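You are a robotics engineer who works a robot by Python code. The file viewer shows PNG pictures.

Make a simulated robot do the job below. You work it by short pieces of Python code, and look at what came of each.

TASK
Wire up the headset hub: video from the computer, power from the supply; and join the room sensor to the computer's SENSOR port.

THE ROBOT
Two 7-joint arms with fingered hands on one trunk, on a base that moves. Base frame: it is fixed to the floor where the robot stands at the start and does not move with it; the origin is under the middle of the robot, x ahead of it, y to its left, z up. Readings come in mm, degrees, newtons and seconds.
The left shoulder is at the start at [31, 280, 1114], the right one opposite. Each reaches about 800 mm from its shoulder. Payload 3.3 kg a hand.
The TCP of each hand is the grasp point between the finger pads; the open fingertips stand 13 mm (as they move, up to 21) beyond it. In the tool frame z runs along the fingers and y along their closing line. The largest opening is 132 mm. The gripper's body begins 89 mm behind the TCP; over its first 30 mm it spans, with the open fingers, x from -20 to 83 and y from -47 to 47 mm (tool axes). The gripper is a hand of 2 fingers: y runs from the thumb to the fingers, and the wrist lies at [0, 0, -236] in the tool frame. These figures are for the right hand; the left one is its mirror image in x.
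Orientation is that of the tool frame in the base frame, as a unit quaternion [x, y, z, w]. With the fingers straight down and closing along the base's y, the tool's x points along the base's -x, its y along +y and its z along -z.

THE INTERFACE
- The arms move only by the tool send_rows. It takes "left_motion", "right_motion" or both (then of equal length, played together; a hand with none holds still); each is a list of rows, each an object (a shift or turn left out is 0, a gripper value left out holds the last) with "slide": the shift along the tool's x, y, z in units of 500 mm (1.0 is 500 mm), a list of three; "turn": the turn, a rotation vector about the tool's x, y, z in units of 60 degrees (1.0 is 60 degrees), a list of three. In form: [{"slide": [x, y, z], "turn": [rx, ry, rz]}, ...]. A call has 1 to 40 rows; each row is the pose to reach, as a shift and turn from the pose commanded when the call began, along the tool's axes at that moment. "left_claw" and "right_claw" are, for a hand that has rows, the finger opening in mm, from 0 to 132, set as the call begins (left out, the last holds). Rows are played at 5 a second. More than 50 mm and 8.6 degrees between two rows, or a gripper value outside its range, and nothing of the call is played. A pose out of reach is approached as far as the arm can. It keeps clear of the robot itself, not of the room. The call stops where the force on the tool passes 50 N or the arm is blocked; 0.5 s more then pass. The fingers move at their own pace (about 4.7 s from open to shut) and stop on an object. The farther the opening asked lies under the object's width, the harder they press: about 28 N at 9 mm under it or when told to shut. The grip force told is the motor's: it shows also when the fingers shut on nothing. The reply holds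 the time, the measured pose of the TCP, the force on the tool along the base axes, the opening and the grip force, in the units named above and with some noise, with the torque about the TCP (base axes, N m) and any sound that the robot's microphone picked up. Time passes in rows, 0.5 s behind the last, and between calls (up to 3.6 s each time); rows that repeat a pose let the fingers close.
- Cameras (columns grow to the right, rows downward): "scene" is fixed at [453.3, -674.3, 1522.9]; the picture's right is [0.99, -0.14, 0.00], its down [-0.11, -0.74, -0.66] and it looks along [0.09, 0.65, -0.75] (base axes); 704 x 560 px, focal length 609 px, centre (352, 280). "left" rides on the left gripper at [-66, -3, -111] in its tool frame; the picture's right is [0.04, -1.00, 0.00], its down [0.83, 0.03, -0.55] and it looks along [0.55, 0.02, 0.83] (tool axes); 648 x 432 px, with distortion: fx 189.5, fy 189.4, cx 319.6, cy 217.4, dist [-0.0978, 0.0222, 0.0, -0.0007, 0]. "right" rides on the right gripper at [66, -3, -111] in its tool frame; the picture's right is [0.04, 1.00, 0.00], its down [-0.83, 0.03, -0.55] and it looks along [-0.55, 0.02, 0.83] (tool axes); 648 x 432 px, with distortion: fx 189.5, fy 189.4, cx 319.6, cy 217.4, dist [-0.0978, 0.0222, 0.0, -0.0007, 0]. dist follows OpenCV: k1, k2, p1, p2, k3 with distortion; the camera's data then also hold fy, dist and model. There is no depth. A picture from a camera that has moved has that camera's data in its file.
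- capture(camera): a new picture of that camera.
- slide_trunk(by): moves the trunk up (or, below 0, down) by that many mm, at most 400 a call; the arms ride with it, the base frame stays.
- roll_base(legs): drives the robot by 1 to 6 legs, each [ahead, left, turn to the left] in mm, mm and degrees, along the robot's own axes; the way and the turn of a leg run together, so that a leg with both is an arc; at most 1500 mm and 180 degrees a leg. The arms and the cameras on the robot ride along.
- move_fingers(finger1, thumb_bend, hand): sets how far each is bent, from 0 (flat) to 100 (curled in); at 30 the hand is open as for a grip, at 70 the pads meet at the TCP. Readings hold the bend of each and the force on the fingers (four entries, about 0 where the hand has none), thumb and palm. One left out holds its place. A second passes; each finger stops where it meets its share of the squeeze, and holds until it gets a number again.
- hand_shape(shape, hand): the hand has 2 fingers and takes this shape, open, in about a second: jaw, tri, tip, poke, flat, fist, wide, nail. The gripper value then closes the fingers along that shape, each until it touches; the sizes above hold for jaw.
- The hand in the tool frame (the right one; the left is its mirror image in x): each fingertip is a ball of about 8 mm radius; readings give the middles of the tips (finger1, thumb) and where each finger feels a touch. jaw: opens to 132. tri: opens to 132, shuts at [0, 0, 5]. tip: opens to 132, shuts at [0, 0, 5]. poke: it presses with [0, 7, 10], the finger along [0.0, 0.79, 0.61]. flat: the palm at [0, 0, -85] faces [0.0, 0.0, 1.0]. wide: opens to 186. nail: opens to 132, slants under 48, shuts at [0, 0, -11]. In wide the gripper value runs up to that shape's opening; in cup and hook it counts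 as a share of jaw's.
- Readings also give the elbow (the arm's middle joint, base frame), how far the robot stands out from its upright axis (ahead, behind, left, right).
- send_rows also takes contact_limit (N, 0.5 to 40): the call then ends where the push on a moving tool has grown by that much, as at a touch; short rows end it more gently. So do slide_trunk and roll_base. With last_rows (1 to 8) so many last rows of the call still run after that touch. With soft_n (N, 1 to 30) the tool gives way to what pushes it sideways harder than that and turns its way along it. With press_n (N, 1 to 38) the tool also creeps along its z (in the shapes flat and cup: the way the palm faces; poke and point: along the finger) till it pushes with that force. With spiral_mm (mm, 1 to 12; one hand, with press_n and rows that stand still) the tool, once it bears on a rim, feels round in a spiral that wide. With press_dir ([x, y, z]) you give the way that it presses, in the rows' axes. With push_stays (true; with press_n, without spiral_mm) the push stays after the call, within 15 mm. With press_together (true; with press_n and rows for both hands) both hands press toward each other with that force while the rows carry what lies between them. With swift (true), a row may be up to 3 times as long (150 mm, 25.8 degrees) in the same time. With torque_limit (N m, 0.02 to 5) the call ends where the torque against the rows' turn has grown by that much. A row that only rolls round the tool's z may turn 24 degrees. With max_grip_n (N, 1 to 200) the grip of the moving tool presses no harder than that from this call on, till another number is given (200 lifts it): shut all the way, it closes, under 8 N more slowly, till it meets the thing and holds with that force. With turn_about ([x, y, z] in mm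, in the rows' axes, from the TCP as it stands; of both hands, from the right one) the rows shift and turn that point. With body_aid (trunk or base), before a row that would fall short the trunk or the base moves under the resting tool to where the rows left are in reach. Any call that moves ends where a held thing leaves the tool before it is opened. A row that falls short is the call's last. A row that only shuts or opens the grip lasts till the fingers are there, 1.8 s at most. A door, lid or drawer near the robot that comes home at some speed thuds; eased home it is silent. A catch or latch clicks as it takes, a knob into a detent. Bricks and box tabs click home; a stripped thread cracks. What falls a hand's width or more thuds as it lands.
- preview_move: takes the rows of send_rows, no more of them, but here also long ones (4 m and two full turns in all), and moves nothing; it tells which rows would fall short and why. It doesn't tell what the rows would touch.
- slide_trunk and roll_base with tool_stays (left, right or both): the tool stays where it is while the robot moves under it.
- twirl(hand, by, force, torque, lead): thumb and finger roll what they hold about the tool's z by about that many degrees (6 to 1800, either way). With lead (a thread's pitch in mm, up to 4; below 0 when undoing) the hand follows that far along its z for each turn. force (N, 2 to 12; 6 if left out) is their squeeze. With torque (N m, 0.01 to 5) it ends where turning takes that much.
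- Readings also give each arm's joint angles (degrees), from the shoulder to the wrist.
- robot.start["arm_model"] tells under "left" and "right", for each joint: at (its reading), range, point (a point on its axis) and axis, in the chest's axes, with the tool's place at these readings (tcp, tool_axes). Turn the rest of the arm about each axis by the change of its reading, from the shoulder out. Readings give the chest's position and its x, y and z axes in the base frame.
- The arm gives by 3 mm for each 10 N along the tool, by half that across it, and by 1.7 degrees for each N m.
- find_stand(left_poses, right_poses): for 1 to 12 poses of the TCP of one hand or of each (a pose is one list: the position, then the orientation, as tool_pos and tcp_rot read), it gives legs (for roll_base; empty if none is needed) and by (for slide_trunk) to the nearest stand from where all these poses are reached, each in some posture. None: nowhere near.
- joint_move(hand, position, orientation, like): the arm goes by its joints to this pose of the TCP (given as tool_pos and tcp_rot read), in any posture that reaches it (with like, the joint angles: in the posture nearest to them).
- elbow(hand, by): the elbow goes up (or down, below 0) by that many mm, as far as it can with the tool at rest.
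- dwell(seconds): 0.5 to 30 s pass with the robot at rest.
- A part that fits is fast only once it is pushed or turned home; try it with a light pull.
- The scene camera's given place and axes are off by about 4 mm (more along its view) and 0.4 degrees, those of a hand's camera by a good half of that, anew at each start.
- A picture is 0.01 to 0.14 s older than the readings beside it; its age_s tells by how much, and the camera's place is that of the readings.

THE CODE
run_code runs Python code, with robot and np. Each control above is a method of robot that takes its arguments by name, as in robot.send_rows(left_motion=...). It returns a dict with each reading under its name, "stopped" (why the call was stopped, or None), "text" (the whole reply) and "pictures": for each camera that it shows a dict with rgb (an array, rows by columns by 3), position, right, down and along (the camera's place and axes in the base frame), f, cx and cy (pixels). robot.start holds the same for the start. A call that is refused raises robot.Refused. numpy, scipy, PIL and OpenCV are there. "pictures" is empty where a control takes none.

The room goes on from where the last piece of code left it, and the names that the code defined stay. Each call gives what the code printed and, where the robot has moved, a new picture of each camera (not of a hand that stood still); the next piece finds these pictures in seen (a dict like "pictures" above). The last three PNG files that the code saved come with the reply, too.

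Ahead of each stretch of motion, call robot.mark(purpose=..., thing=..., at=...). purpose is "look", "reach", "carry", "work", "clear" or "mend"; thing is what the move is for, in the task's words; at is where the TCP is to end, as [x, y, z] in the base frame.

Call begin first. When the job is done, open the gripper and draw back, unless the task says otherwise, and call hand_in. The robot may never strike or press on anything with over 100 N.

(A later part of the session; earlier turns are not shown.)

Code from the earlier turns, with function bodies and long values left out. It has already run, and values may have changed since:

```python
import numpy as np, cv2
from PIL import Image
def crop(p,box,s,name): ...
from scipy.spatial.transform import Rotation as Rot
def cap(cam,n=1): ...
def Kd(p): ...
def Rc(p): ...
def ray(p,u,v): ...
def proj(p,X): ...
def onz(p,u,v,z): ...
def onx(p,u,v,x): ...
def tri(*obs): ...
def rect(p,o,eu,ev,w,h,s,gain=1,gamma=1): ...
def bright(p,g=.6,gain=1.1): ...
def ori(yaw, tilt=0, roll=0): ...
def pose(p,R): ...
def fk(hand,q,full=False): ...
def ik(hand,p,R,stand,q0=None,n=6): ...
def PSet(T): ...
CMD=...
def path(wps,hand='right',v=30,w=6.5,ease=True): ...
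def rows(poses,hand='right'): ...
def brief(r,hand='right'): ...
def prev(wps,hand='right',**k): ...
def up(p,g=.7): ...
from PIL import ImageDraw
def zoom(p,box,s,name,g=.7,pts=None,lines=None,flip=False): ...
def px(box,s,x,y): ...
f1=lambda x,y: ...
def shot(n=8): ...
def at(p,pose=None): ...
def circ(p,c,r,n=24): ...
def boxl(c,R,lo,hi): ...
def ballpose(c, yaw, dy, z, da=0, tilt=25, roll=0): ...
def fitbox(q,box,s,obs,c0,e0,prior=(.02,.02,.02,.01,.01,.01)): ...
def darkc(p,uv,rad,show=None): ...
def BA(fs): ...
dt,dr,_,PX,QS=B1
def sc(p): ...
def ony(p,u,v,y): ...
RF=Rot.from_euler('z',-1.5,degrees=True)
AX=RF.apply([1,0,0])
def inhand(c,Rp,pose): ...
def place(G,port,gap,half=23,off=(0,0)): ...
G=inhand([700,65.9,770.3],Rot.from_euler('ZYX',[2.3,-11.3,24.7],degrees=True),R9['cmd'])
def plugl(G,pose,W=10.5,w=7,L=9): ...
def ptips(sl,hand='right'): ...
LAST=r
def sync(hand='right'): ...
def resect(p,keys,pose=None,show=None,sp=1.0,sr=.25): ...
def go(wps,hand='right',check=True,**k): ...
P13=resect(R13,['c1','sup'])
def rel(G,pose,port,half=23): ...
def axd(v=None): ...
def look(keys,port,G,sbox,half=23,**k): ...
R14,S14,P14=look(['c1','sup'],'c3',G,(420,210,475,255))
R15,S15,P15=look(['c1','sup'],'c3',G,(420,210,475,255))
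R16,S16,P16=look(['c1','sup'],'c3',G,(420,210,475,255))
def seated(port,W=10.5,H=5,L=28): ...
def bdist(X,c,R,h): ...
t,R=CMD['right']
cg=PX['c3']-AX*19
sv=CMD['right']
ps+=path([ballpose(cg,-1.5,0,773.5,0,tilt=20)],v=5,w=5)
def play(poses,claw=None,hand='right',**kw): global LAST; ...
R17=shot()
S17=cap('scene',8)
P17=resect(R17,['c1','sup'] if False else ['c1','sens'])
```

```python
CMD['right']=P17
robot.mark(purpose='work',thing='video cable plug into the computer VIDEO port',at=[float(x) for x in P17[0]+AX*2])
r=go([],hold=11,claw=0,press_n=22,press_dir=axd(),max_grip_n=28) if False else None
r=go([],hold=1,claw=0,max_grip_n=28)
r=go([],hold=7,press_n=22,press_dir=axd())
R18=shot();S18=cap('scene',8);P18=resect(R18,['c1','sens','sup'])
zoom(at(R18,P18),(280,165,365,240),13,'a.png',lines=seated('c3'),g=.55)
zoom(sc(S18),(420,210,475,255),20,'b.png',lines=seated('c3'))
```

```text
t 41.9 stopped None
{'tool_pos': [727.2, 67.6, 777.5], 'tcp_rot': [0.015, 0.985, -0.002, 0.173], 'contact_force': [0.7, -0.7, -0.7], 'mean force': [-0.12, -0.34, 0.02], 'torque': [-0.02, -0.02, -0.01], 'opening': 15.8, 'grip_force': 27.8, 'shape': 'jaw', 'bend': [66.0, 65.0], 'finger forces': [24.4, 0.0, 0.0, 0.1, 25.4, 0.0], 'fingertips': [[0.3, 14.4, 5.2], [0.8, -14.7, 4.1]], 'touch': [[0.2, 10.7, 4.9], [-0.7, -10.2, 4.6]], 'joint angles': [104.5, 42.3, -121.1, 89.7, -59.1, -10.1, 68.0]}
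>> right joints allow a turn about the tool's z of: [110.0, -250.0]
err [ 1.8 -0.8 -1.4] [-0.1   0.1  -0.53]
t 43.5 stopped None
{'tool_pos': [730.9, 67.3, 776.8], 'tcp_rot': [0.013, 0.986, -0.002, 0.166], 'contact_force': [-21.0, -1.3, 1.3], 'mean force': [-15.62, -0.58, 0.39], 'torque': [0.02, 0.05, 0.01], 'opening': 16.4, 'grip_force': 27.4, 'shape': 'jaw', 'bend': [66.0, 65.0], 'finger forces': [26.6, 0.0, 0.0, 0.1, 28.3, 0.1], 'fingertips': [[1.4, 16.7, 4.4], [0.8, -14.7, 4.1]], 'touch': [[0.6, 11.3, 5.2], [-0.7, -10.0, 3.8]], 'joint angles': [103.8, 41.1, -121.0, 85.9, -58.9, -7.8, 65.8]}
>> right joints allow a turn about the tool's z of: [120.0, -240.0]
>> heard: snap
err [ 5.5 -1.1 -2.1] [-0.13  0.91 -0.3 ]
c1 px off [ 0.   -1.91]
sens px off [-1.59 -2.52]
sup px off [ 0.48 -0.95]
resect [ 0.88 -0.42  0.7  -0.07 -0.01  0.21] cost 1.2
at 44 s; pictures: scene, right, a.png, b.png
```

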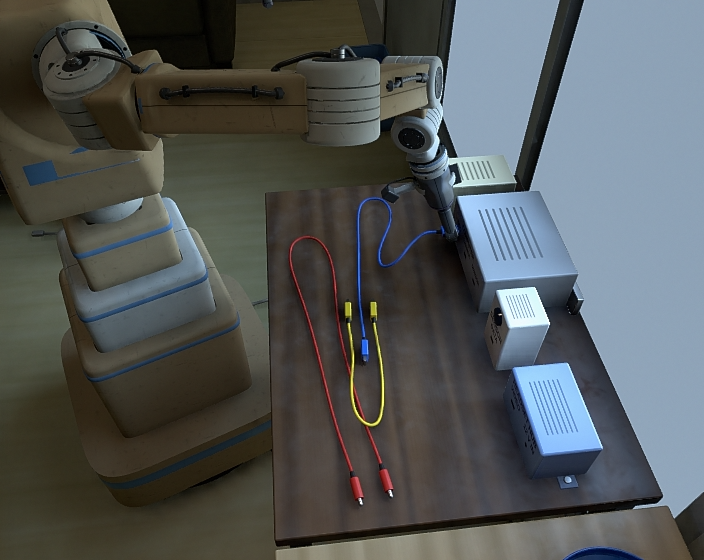

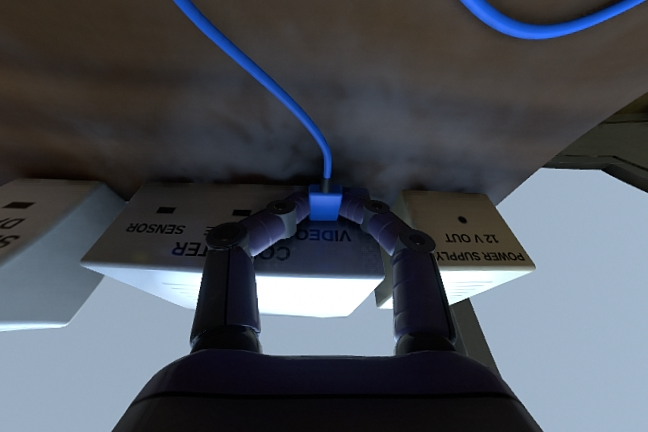

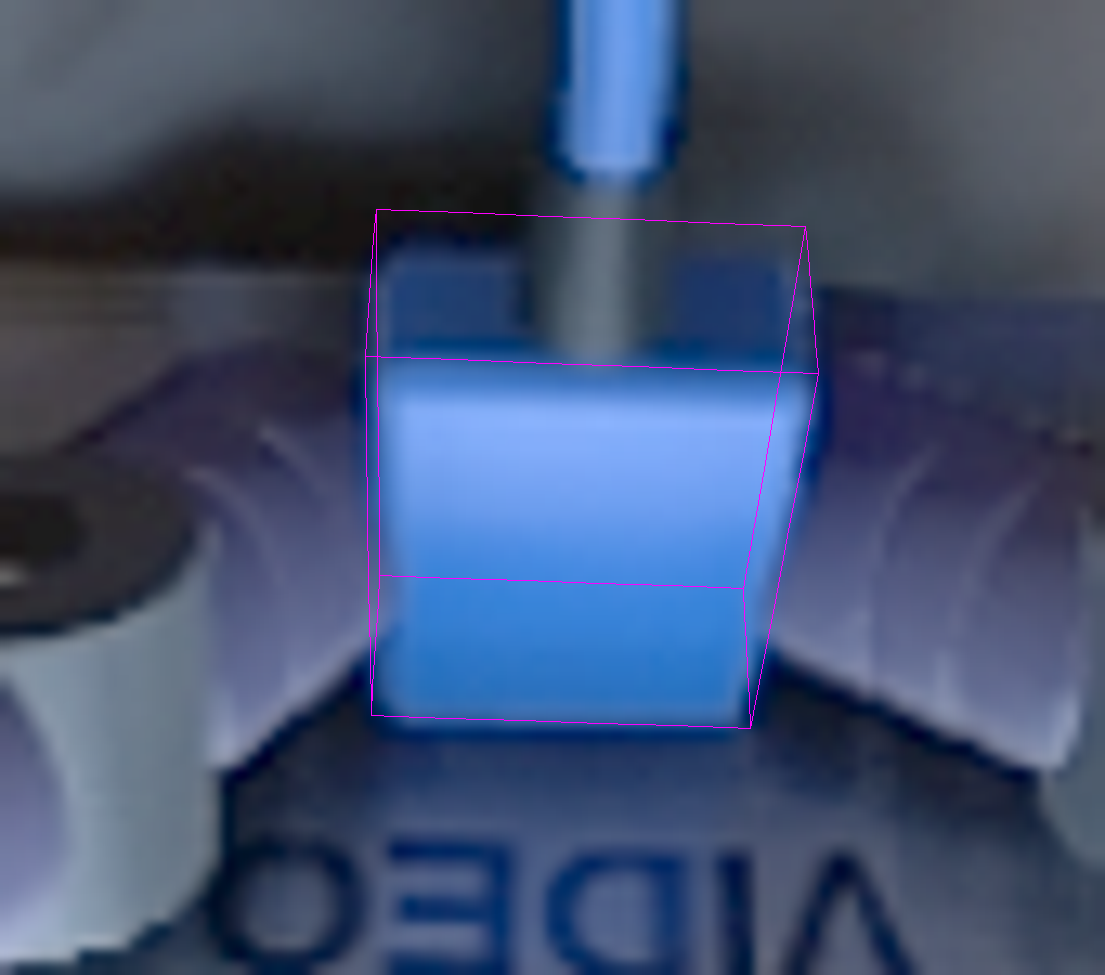

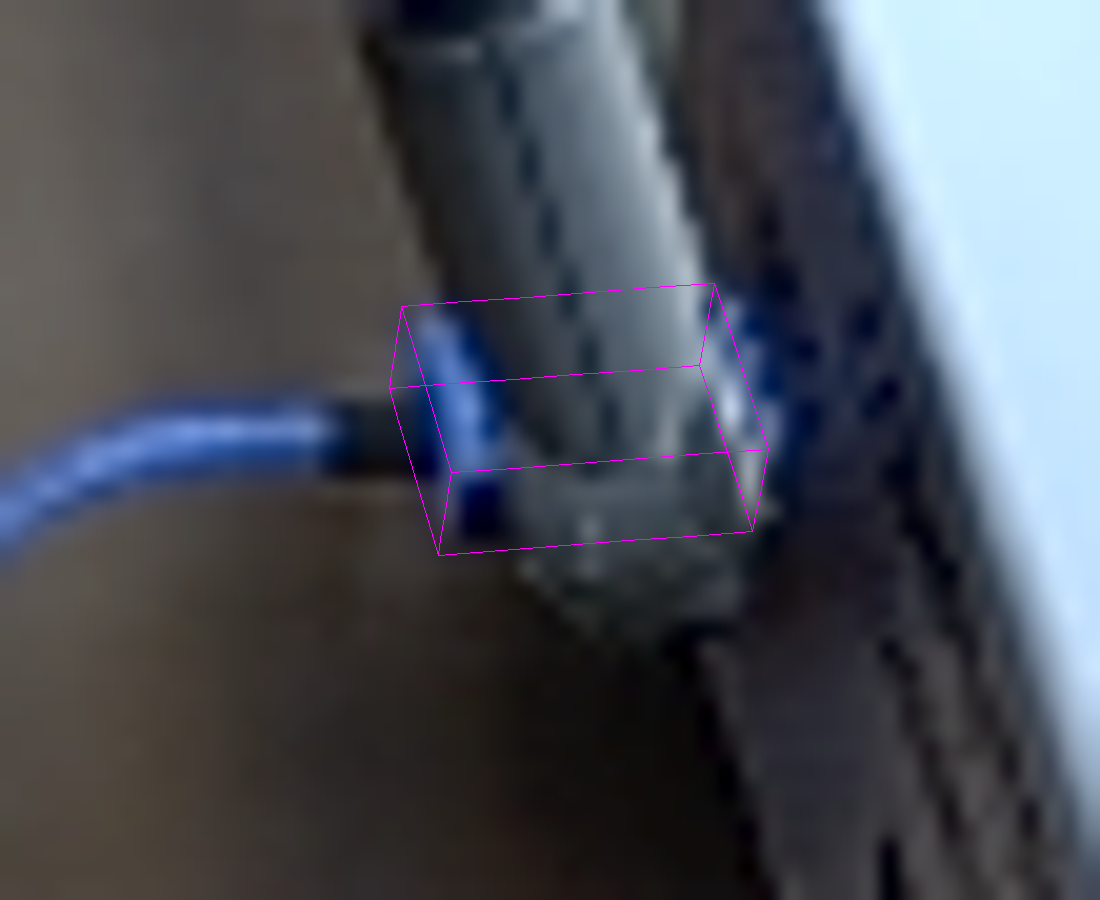

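```python
robot.mark(purpose='work',thing='video cable plug (light pull to check)',at=[727,67.5,778])
r=go([],hold=6,press_n=3,press_dir=axd(-AX))
CMD['right']=sync()
R19=shot();S19=cap('scene',8);P19=resect(R19,['c1','sens','sup'],pose=R19['tcp'])
zoom(at(R19,P19),(280,165,365,240),13,'a.png',lines=seated('c3'),g=.55)
def topview(s,name='b.png',z=745):
    a=rect(sc(s),(800,280,z),(0,-1,0),(-1,0,0),700,420,2.2,1.2,.8);im=Image.fromarray(a);d=ImageDraw.Draw(im)
    for x in range(400,801,50):
        for y in range(-400,281,50):
            u,v=(280-y)*2.2,(800-x)*2.2;d.line([u-3,v,u+3,v],fill='white');d.line([u,v-3,u,v+3],fill='white')
            if x==400:d.text((u+3,v+5),str(y))
            if y==250:d.text((u-30,v-5),str(x))
    im.save(name)
topview(S19)
```

```text
t 45.1 stopped None
{'tool_pos': [727.0, 68.4, 778.8], 'tcp_rot': [0.015, 0.984, -0.002, 0.175], 'contact_force': [3.6, -1.8, 0.4], 'mean force': [0.42, -1.81, 0.4], 'torque': [-0.03, -0.01, -0.03], 'opening': 16.3, 'grip_force': 28.0, 'shape': 'jaw', 'bend': [66.0, 65.0], 'finger forces': [25.4, 0.0, 0.0, 0.1, 27.3, 0.0], 'fingertips': [[0.3, 14.8, 4.5], [0.8, -14.7, 4.1]], 'touch': [[-0.5, 11.3, 4.9], [0.4, -10.0, 4.2]], 'joint angles': [104.2, 42.5, -120.5, 89.8, -59.5, -10.6, 68.1]}
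>> right joints allow a turn about the tool's z of: [110.0, -250.0]
err [-3.9  1.1  2. ] [ 0.02 -1.06 -0.23]
sync 15 res 0.36 vs measured [-0.64 -0.13 -0.83] [-0.04  0.16  0.12]
c1 px off [-0.55 -0.8 ]
sens px off [-1.22 -0.14]
sup px off [1.94 0.6 ]
resect [ 1.02 -0.43 -0.82 -0.17  0.02 -0.04] cost 4.1
at 45 s; pictures: scene, right, a.png, b.png
```

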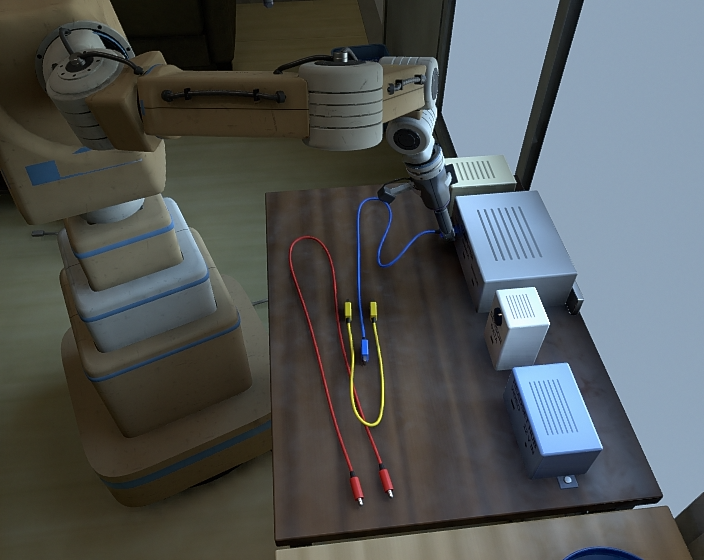

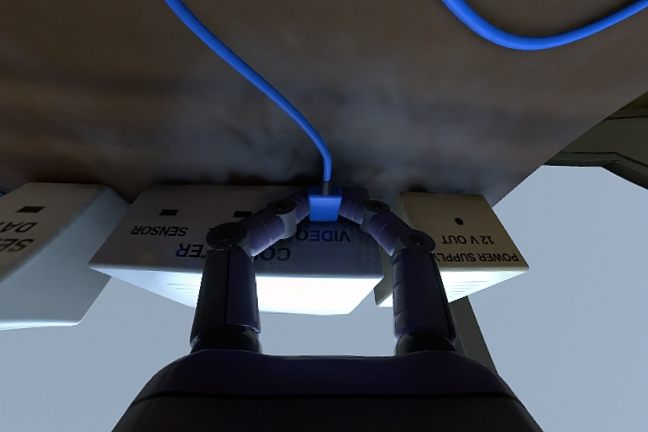

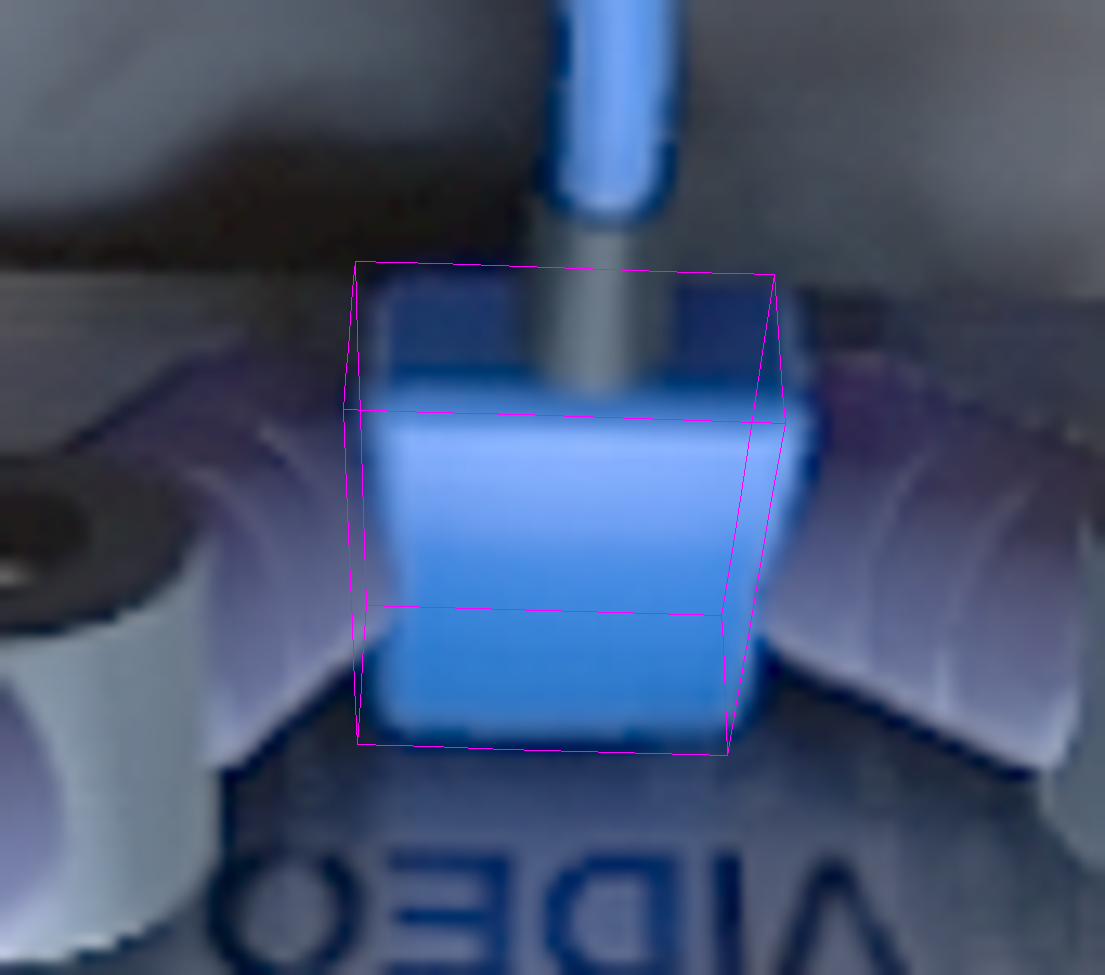

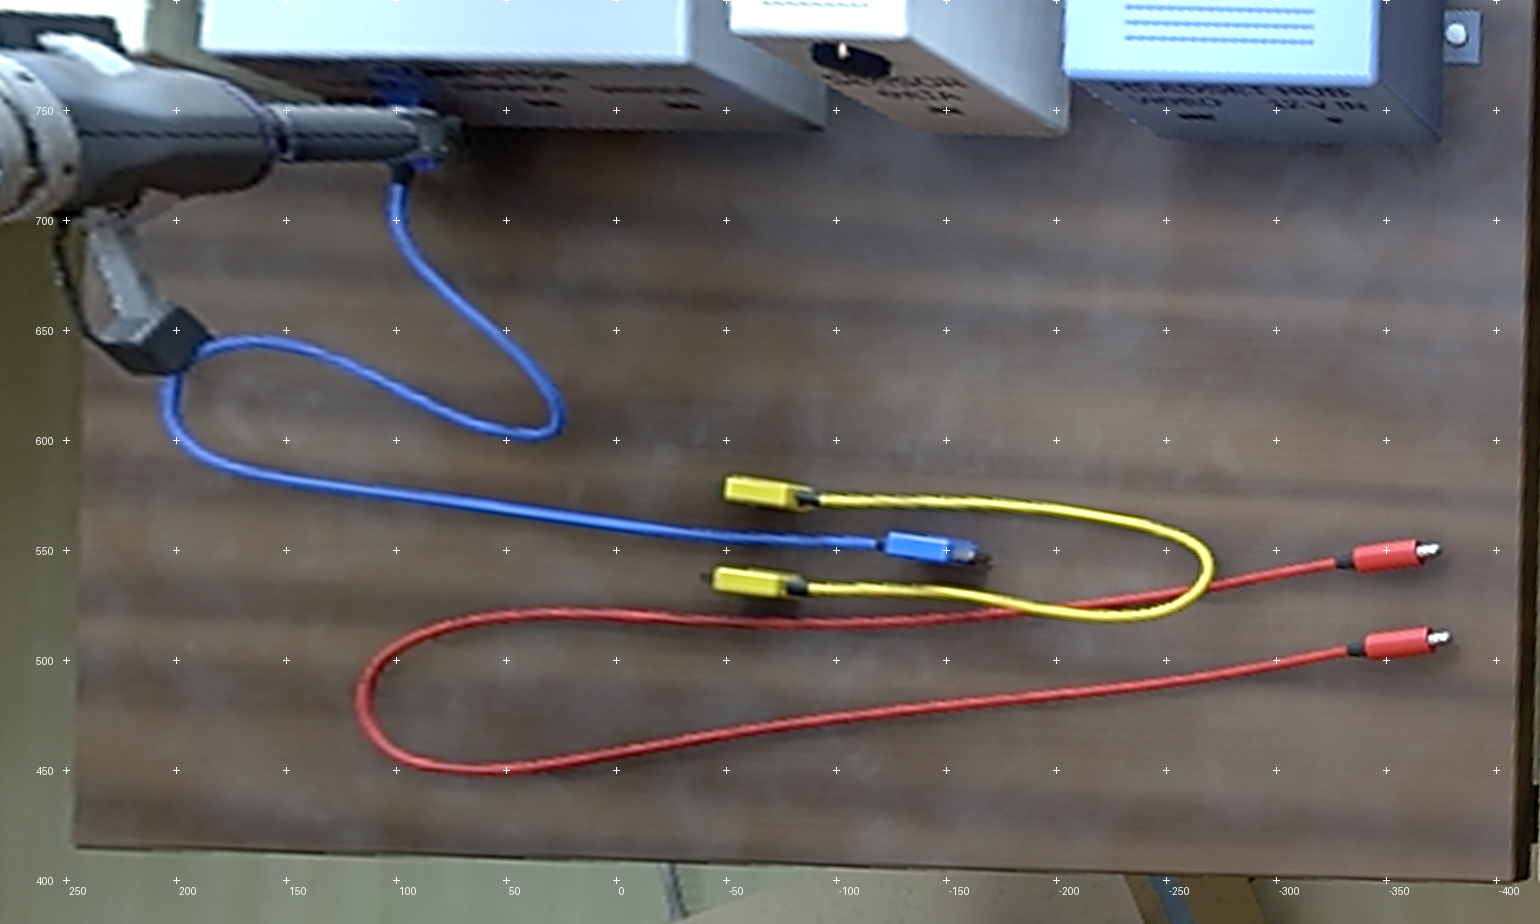

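```python
print(LAST['chest position'],LAST['chest axes'])
PS={'b1_0':([549,-148,760],ori(-96,0)),'b1_10':([549,-148,760],ori(-96,10)),'lay':([665,-260,745],ori(-25,5)),'hubV':([720,-279,768],ori(-1.5,5)),'r2':([548,-349,738],ori(-83,0)),'r1':([508,-355,738],ori(-83,0)),'h12':([720,-340,765],ori(-1.5,0)),'sup':([733,177,765],ori(-1.5,0)),'y2':([588,-68,738],ori(88,8)),'sens':([724,-169,768],ori(-1.5,10)),'c1':([726,-53,768],ori(-1.5,8))}
for st in [(120,259,19.7,0),(130,150,10,0),(135,80,8,0)]:
    print(st)
    for k,(p,R) in PS.items():
        q,e,m=ik('right',p,R,st,[100,40,-120,80,-60,0,80]);print('  ',k,q.round(0),round(e,1),round(m))
t,R=CMD['right']
for k in ['b1_0','b1_10','hubV','r2','sup']:
    print(k,end=' ');prev([(t+[-30,0,50],R),(np.array(PS[k][0])+[0,0,40],PS[k][1]),PS[k]])
```

```text
[135.8, 261.7, 1114.0] [[0.9404, 0.3351, -0.058], [-0.3356, 0.942, 0.0022], [0.0554, 0.0174, 0.9983]]
(120, 259, 19.7, 0)
   b1_0 [  94.   87. -103.  106.  -78.   -3.  135.] 0.0 6
   b1_10 [ 111.   77. -126.  109.  -80.   -7.  146.] 0.0 4
   lay [  91.   70. -110.   50.  -68.   11.   28.] 0.0 16
   hubV [  88.   50. -147.   14.  -50.   55.   12.] 6.9 0
   r2 [ 73.  88. -92.  54. -71.  12.  71.] 0.0 13
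   r1 [ 28.  99. -64.  71. -56.  19.  83.] 0.0 28
   h12 [  84.   53. -147.   11.  -47.   57.   10.] 47.2 0
   sup [  94.    1. -147.   26.  -57.   50.   61.] 0.4 0
   y2 [  91.   75. -106.   99.  -67.    2.  -45.] 0.0 17
   sens [  96.   63. -110.   58.  -66.    7.   18.] 0.0 18
   c1 [  99.   52. -114.   68.  -67.    6.   39.] 0.0 17
(130, 150, 10, 0)
   b1_0 [ 103.   53. -117.  107.  -70.    0.  159.] 0.0 13
   b1_10 [ 106.   41. -124.  105.  -72.    1.  168.] 0.0 4
   lay [  95.   49. -115.   63.  -67.    8.   51.] 0.0 17
   hubV [  94.   31. -136.   26.  -61.   39.   18.] 0.0 11
   r2 [  96.   74. -112.   82.  -71.    3.  101.] 0.0 13
   r1 [  91.   83. -105.   92.  -73.   -1.  102.] 0.0 11
   h12 [  91.   33. -147.   20.  -55.   51.   18.] 26.4 0
   sup [  94.  -18. -147.   24.  -49.   47.   76.] 59.8 0
   y2 [  95.   43. -112.   94.  -63.    4.  -27.] 0.0 21
   sens [  96.   36. -113.   56.  -65.    8.   35.] 0.0 19
   c1 [  96.   17. -117.   48.  -66.   14.   46.] 0.0 18
(135, 80, 8, 0)
   b1_0 [ 101.   38. -114.  105.  -70.    1.  170.] 0.0 2
   b1_10 [  95.   29. -107.   98.  -84.   -1.  172.] 2.3 0
   lay [  97.   40. -116.   69.  -66.    6.   64.] 0.0 18
   hubV [  95.   27. -122.   35.  -67.   24.   23.] 0.0 17
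   r2 [  98.   67. -115.   93.  -70.    1.  117.] 0.0 14
   r1 [  97.   75. -113.  104.  -71.   -3.  119.] 0.0 13
   h12 [  93.   24. -147.   22.  -57.   50.   24.] 12.4 0
   sup [  95.  -23. -147.   26.  -42.   44.   85.] 91.4 0
   y2 [  95.   28. -112.   89.  -61.    4.  -19.] 0.0 23
   sens [  96.   24. -114.   55.  -65.    9.   43.] 0.0 19
   c1 [  95.   -2. -127.   31.  -64.   26.   50.] 0.0 20
b1_0 every row is in reach
right fingertips at the last pose, as now bent (base frame): [[563.0, -149.0, 755.0], [533.0, -146.0, 756.0]]
b1_10 every row is in reach
right fingertips at the last pose, as now bent (base frame): [[563.0, -150.0, 755.0], [533.0, -147.0, 756.0]]
hubV right hand would fall short: row 15, 16, 17, 18 (row 15: joint 3 at its end (1 is at the shoulder); short by 9.0 mm and 1.0 degrees; another posture of the arm reaches the last pose; with body_aid the robot looks for a place from which the rows are in reach)
right fingertips at the last pose, as now bent (base frame): [[720.0, -264.0, 762.0], [719.0, -294.0, 763.0]]
r2 right hand would fall short: row 12, 13, 14, 15, 16, 17, 18, 19, 20, 21 (row 12: joint 3, 5 at its end (1 is at the shoulder); short by 27.0 mm and 3.0 degrees; another posture of the arm reaches the last pose; with body_aid the robot looks for a place from which the rows are in reach)
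right fingertips at the last pose, as now bent (base frame): [[562.0, -347.0, 732.0], [532.0, -350.0, 733.0]]
sup every row is in reach
right fingertips at the last pose, as now bent (base frame): [[733.0, 192.0, 760.0], [732.0, 162.0, 761.0]]
at 45 s; pictures: scene
```

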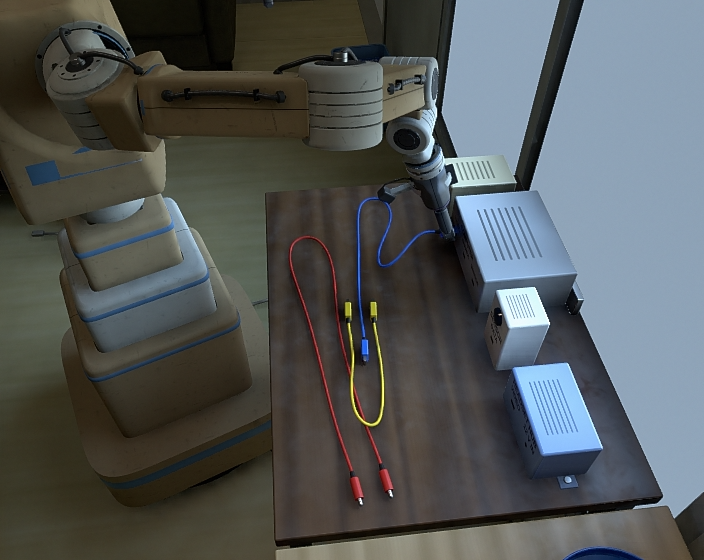

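```python
t,R=CMD['right']
robot.mark(purpose='clear',thing='video cable plug',at=[float(x) for x in t])
r=robot.hand_shape(shape='nail',hand='right');LAST=r;brief(r)
CMD['right']=(t+[0.6,0,0.2],R)
robot.mark(purpose='reach',thing='second video cable plug',at=[549.5,-147,770])
r=go([(t+[-25,-2,35],R),([600,-80,815],ori(-60,12)),([549.5,-147,772],ori(-96,5))],claw=26,v=18,w=6)
R20=shot()
q=at(R20,R20['cmd'])
zoom(q,(230,130,410,280),7,'a.png',lines=boxl(np.array([549.2,-145,750.7]),Rot.from_euler('z',-96,degrees=True),(-14,-5,-10.7),(14,5,10.7)))
S20=cap('scene',8);zoom(sc(S20),(315,260,425,380),10,'b.png')
```

```text
t 46.0 stopped None
{'tool_pos': [725.6, 69.7, 777.2], 'tcp_rot': [0.016, 0.985, -0.001, 0.172], 'contact_force': [0.1, 0.5, -0.7], 'torque': [0.03, -0.01, 0.01], 'opening': 123.7, 'grip_force': 0.1, 'shape': 'nail', 'bend': [34.0, 32.0], 'finger forces': [0.0, 0.0, 0.1, 0.0, 0.0, 0.1], 'fingertips': [[0.4, 66.2, 7.6], [-0.2, -70.3, 6.2]], 'joint angles': [104.2, 42.5, -120.5, 89.9, -59.5, -10.5, 68.1]}
t 50.7 stopped None
{'tool_pos': [548.0, -145.6, 770.7], 'tcp_rot': [0.743, 0.667, -0.031, 0.03], 'contact_force': [-1.0, -0.5, 0.6], 'torque': [0.0, -0.03, -0.03], 'opening': 24.3, 'grip_force': 0.1, 'shape': 'nail', 'bend': [68.0, 51.0], 'finger forces': [0.1, 0.0, 0.0, 0.0, 0.0, 0.0], 'fingertips': [[0.4, 20.4, -11.1], [0.0, -20.9, -11.3]], 'joint angles': [119.0, 82.4, -128.3, 110.1, -80.9, -4.4, 142.5]}
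>> right joints allow a turn about the tool's z of: [30.0, -310.0]
err [-1.5  1.4 -1.3] [ 0.04 -0.19 -0.16]
at 51 s; pictures: scene, right, a.png, b.png
```

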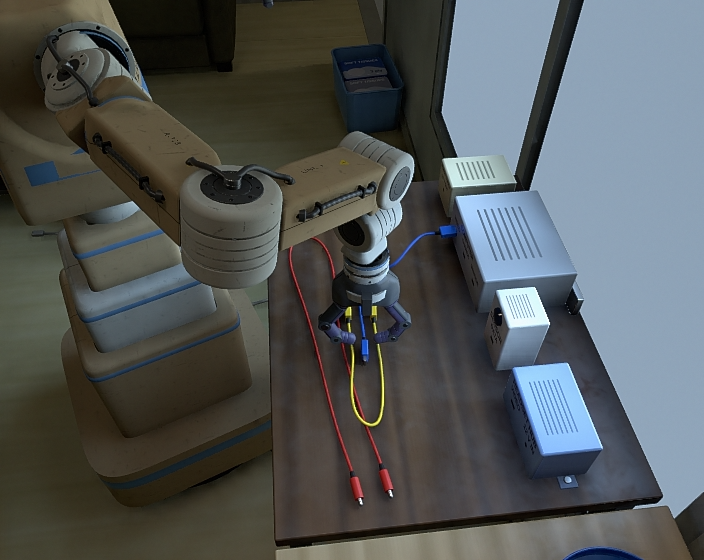

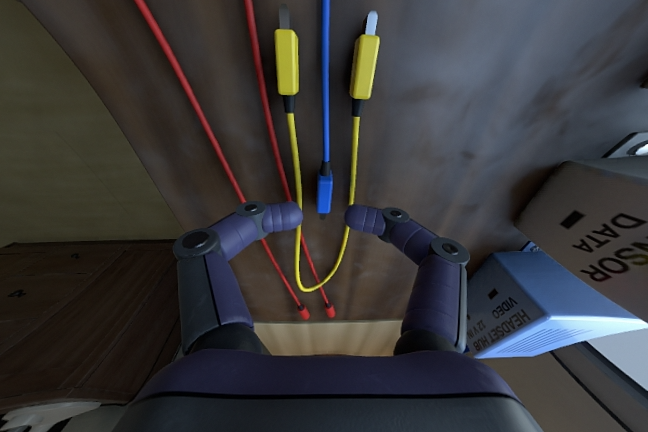

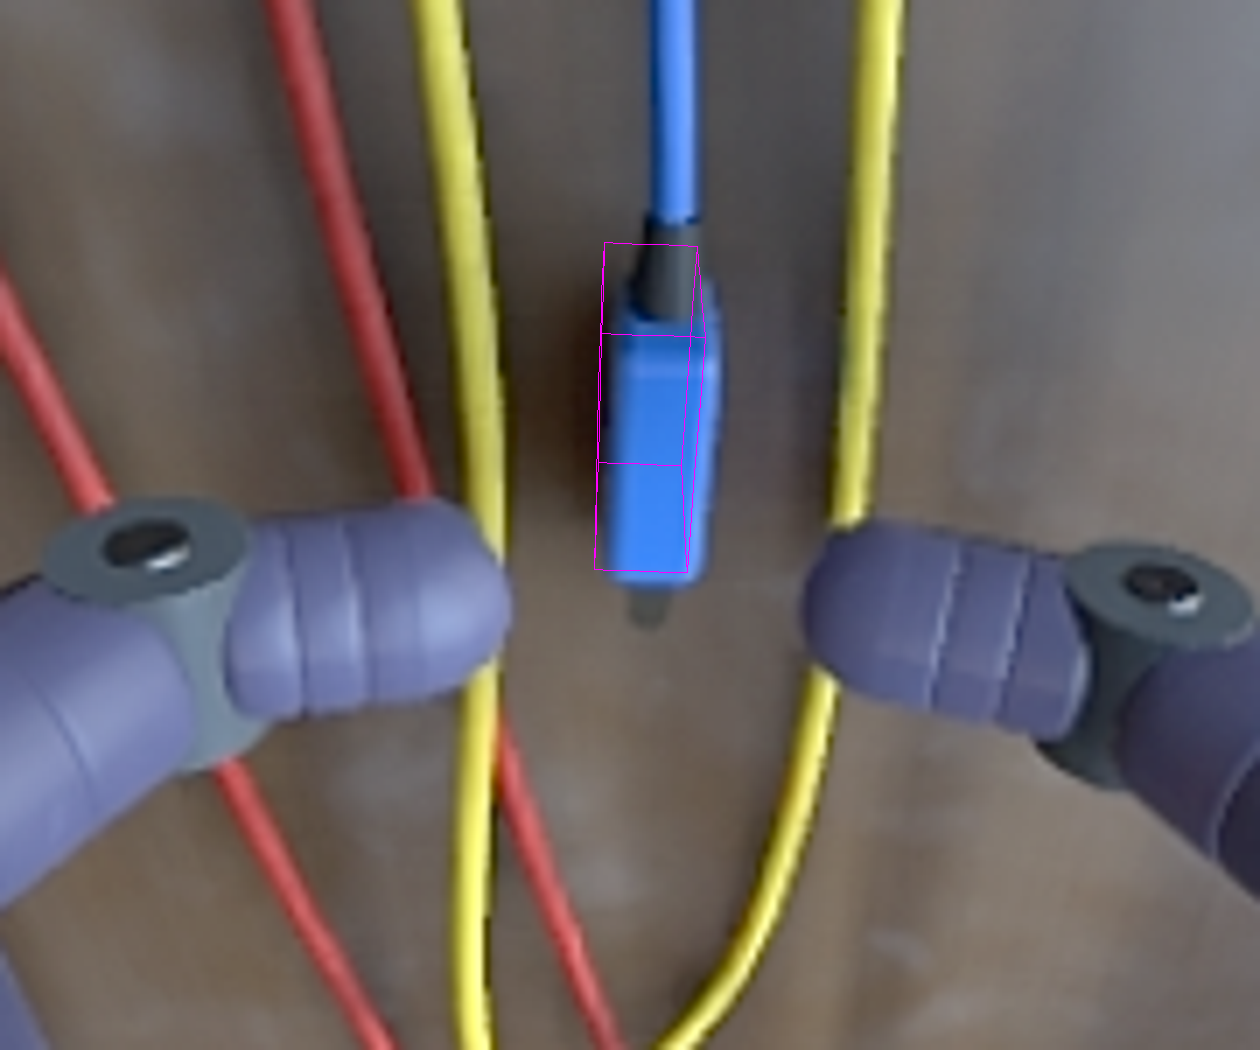

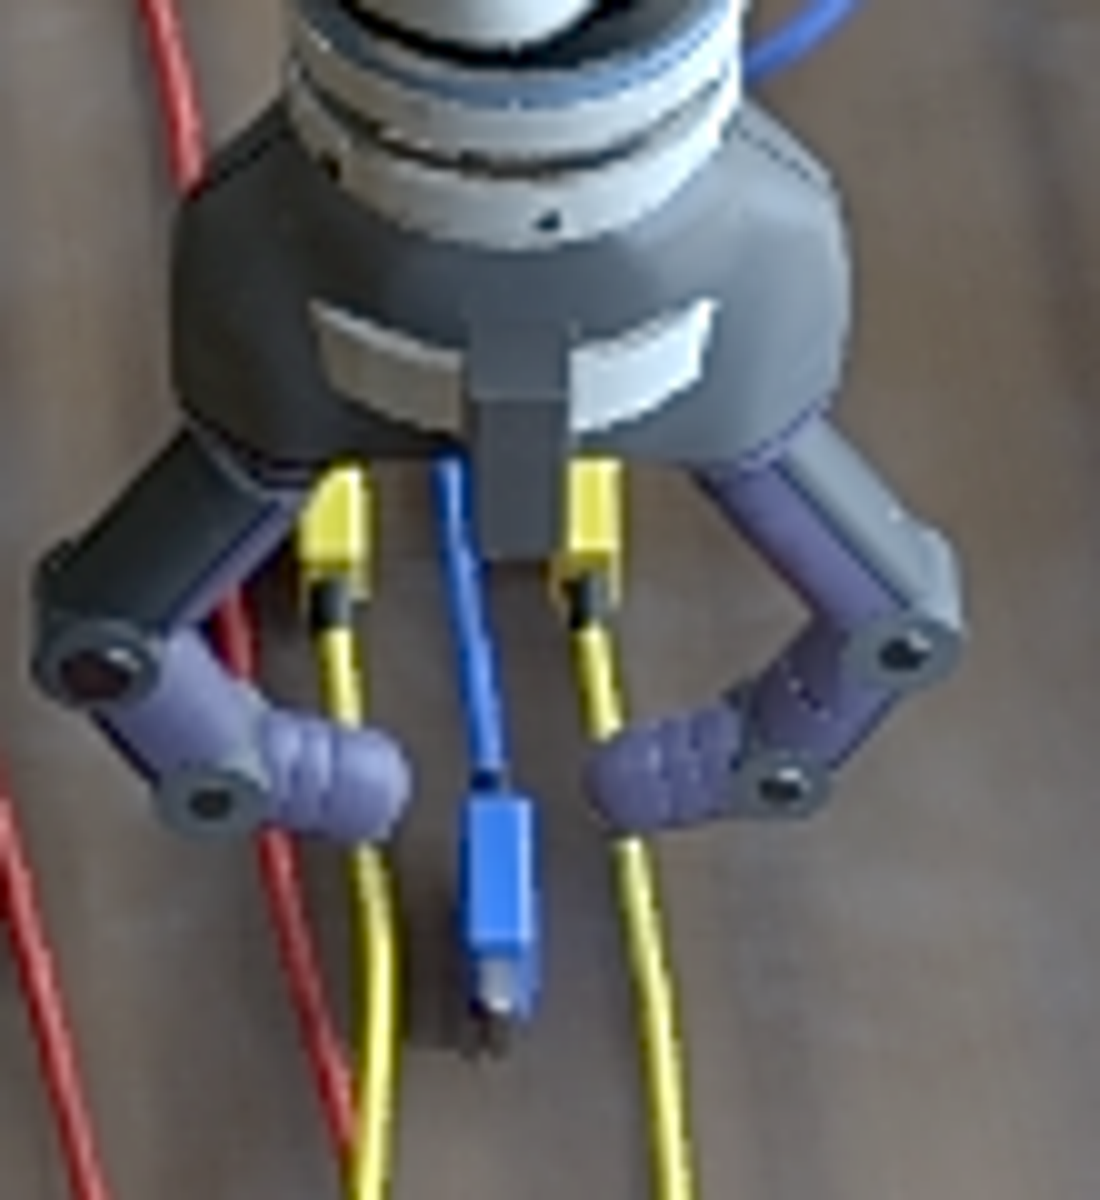

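```python
CMD['right']=(CMD['right'][0]+[-1.5,1.4,-1],CMD['right'][1])
def npose(c,yaw,dy,z,da=0,tilt=5,roll=0):
    R=ori(yaw,tilt,roll);Z=Rot.from_euler('z',yaw,degrees=True)
    m=np.array([c[0],c[1],z],float)+Z.apply([da,dy,0])
    return (m-R.apply([0,-0.2,-11.2]),R)
w=npose([549.2,-145.5],-96,0,758,-1)
robot.mark(purpose='reach',thing='second video cable plug',at=[float(x) for x in w[0]])
r=go([w],v=9)
r=go([],hold=1,claw=0,max_grip_n=10)
R21=shot();zoom(R21,(230,130,410,280),7,'a.png')
```

```text
t 51.7 stopped None
{'tool_pos': [550.6, -147.5, 746.6], 'tcp_rot': [0.743, 0.667, -0.033, 0.029], 'contact_force': [-0.4, 0.0, 0.0], 'torque': [0.0, 0.0, 0.01], 'opening': 24.3, 'grip_force': 0.1, 'shape': 'nail', 'bend': [68.0, 51.0], 'finger forces': [0.0, 0.0, 0.1, 0.0, 0.0, 0.0], 'fingertips': [[0.4, 20.4, -11.1], [0.0, -20.9, -11.3]], 'joint angles': [114.2, 80.9, -129.8, 108.0, -74.8, -5.9, 141.5]}
>> right joints allow a turn about the tool's z of: [30.0, -310.0]
err [ 1.2 -2.  -0.2] [-0.03  0.06 -0.17]
t 53.3 stopped None
{'tool_pos': [550.5, -147.5, 746.9], 'tcp_rot': [0.743, 0.667, -0.031, 0.029], 'contact_force': [0.3, -0.1, -0.1], 'mean force': [0.08, 0.29, 0.24], 'torque': [-0.03, 0.05, 0.0], 'opening': 5.3, 'grip_force': 10.1, 'shape': 'nail', 'bend': [74.0, 58.0], 'finger forces': [9.5, 0.0, 0.0, 0.0, 9.4, 0.0], 'fingertips': [[-0.1, 8.6, -10.3], [0.2, -11.8, -12.3]], 'touch': [[0.5, 4.3, -9.4], [-0.4, -5.9, -10.8]], 'joint angles': [114.3, 81.0, -129.8, 108.1, -74.8, -6.0, 141.5]}
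>> right joints allow a turn about the tool's z of: [30.0, -310.0]
err [ 1.1 -2.   0.1] [ 0.12 -0.11 -0.17]
at 53 s; pictures: scene, right, a.png
```

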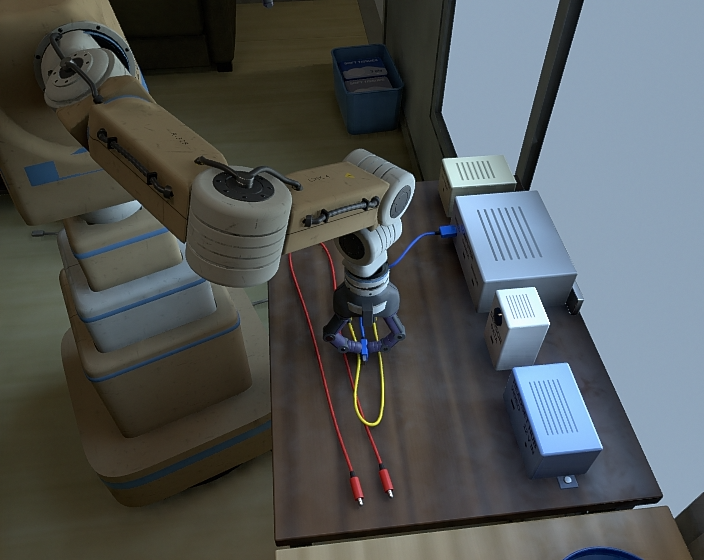

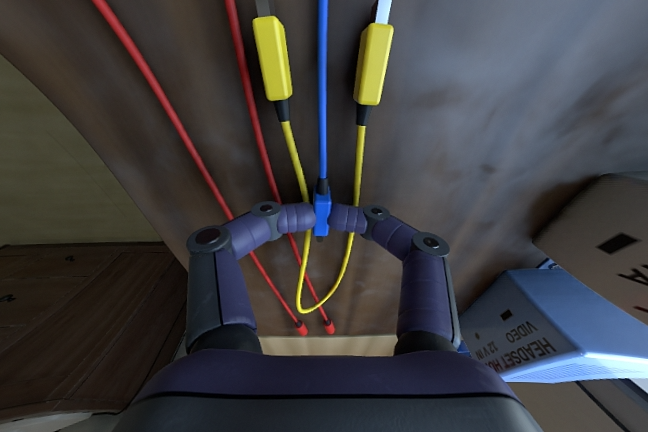

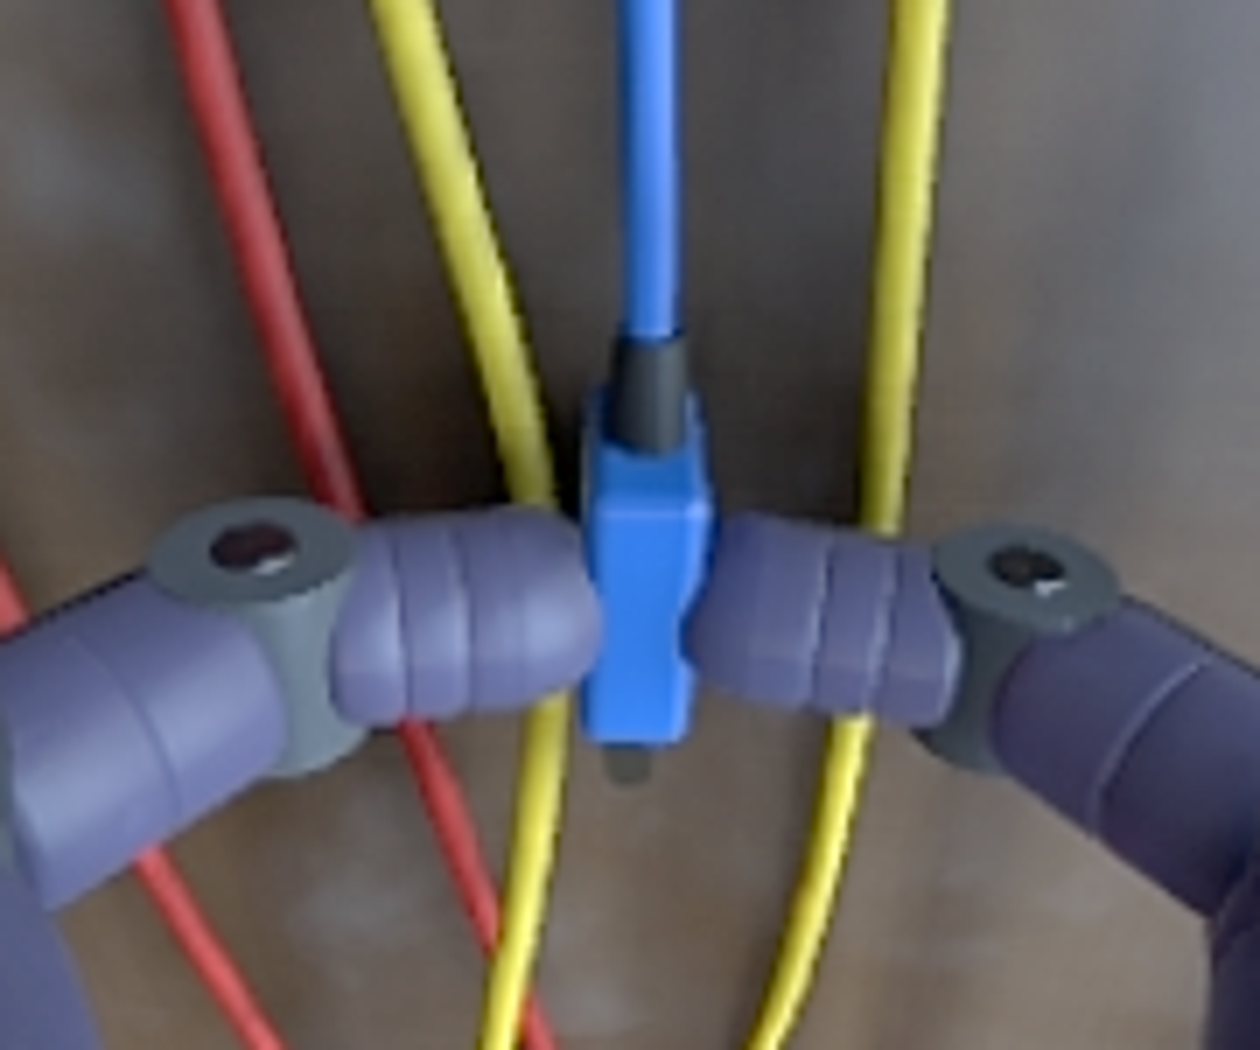

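```python
CMD['right']=(CMD['right'][0]+[0.8,-1.2,0],CMD['right'][1])
LAY=[662,-262]
wp=[([552,-135,785],ori(-96,5)),([560,-110,820],ori(-94,5)),([635,-108,825],ori(-78,5)),([652,-175,775],ori(-62,5)),(npose(LAY,-35,0,764,-8)[0],ori(-37,5)),npose(LAY,-35,0,758.3,-1)]
robot.mark(purpose='carry',thing='second video cable plug (to lay it flat before the hub)',at=[float(x) for x in wp[-1][0]])
r=go(wp,v=16,w=6)
R22=shot();zoom(R22,(230,130,410,280),7,'a.png')
S22=cap('scene',4);topview(S22)
```

```text
t 58.4 stopped None
{'tool_pos': [662.4, -264.0, 746.5], 'tcp_rot': [0.301, 0.953, -0.012, 0.041], 'contact_force': [-0.5, 0.4, 1.1], 'torque': [0.01, 0.02, 0.0], 'opening': 4.8, 'grip_force': 9.7, 'shape': 'nail', 'bend': [74.0, 58.0], 'finger forces': [9.6, 0.1, 0.0, 0.0, 9.3, 0.0], 'fingertips': [[-0.1, 8.6, -10.3], [0.2, -11.8, -12.3]], 'touch': [[0.3, 4.2, -10.4], [0.3, -6.1, -10.9]], 'joint angles': [103.8, 70.3, -129.2, 57.0, -63.0, 14.9, 45.1]}
>> right joints allow a turn about the tool's z of: [140.0, -220.0]
err [ 0.3 -2.2 -0.6] [ 0.15  0.03 -0.05]
at 58 s; pictures: scene, right, a.png, b.png
```

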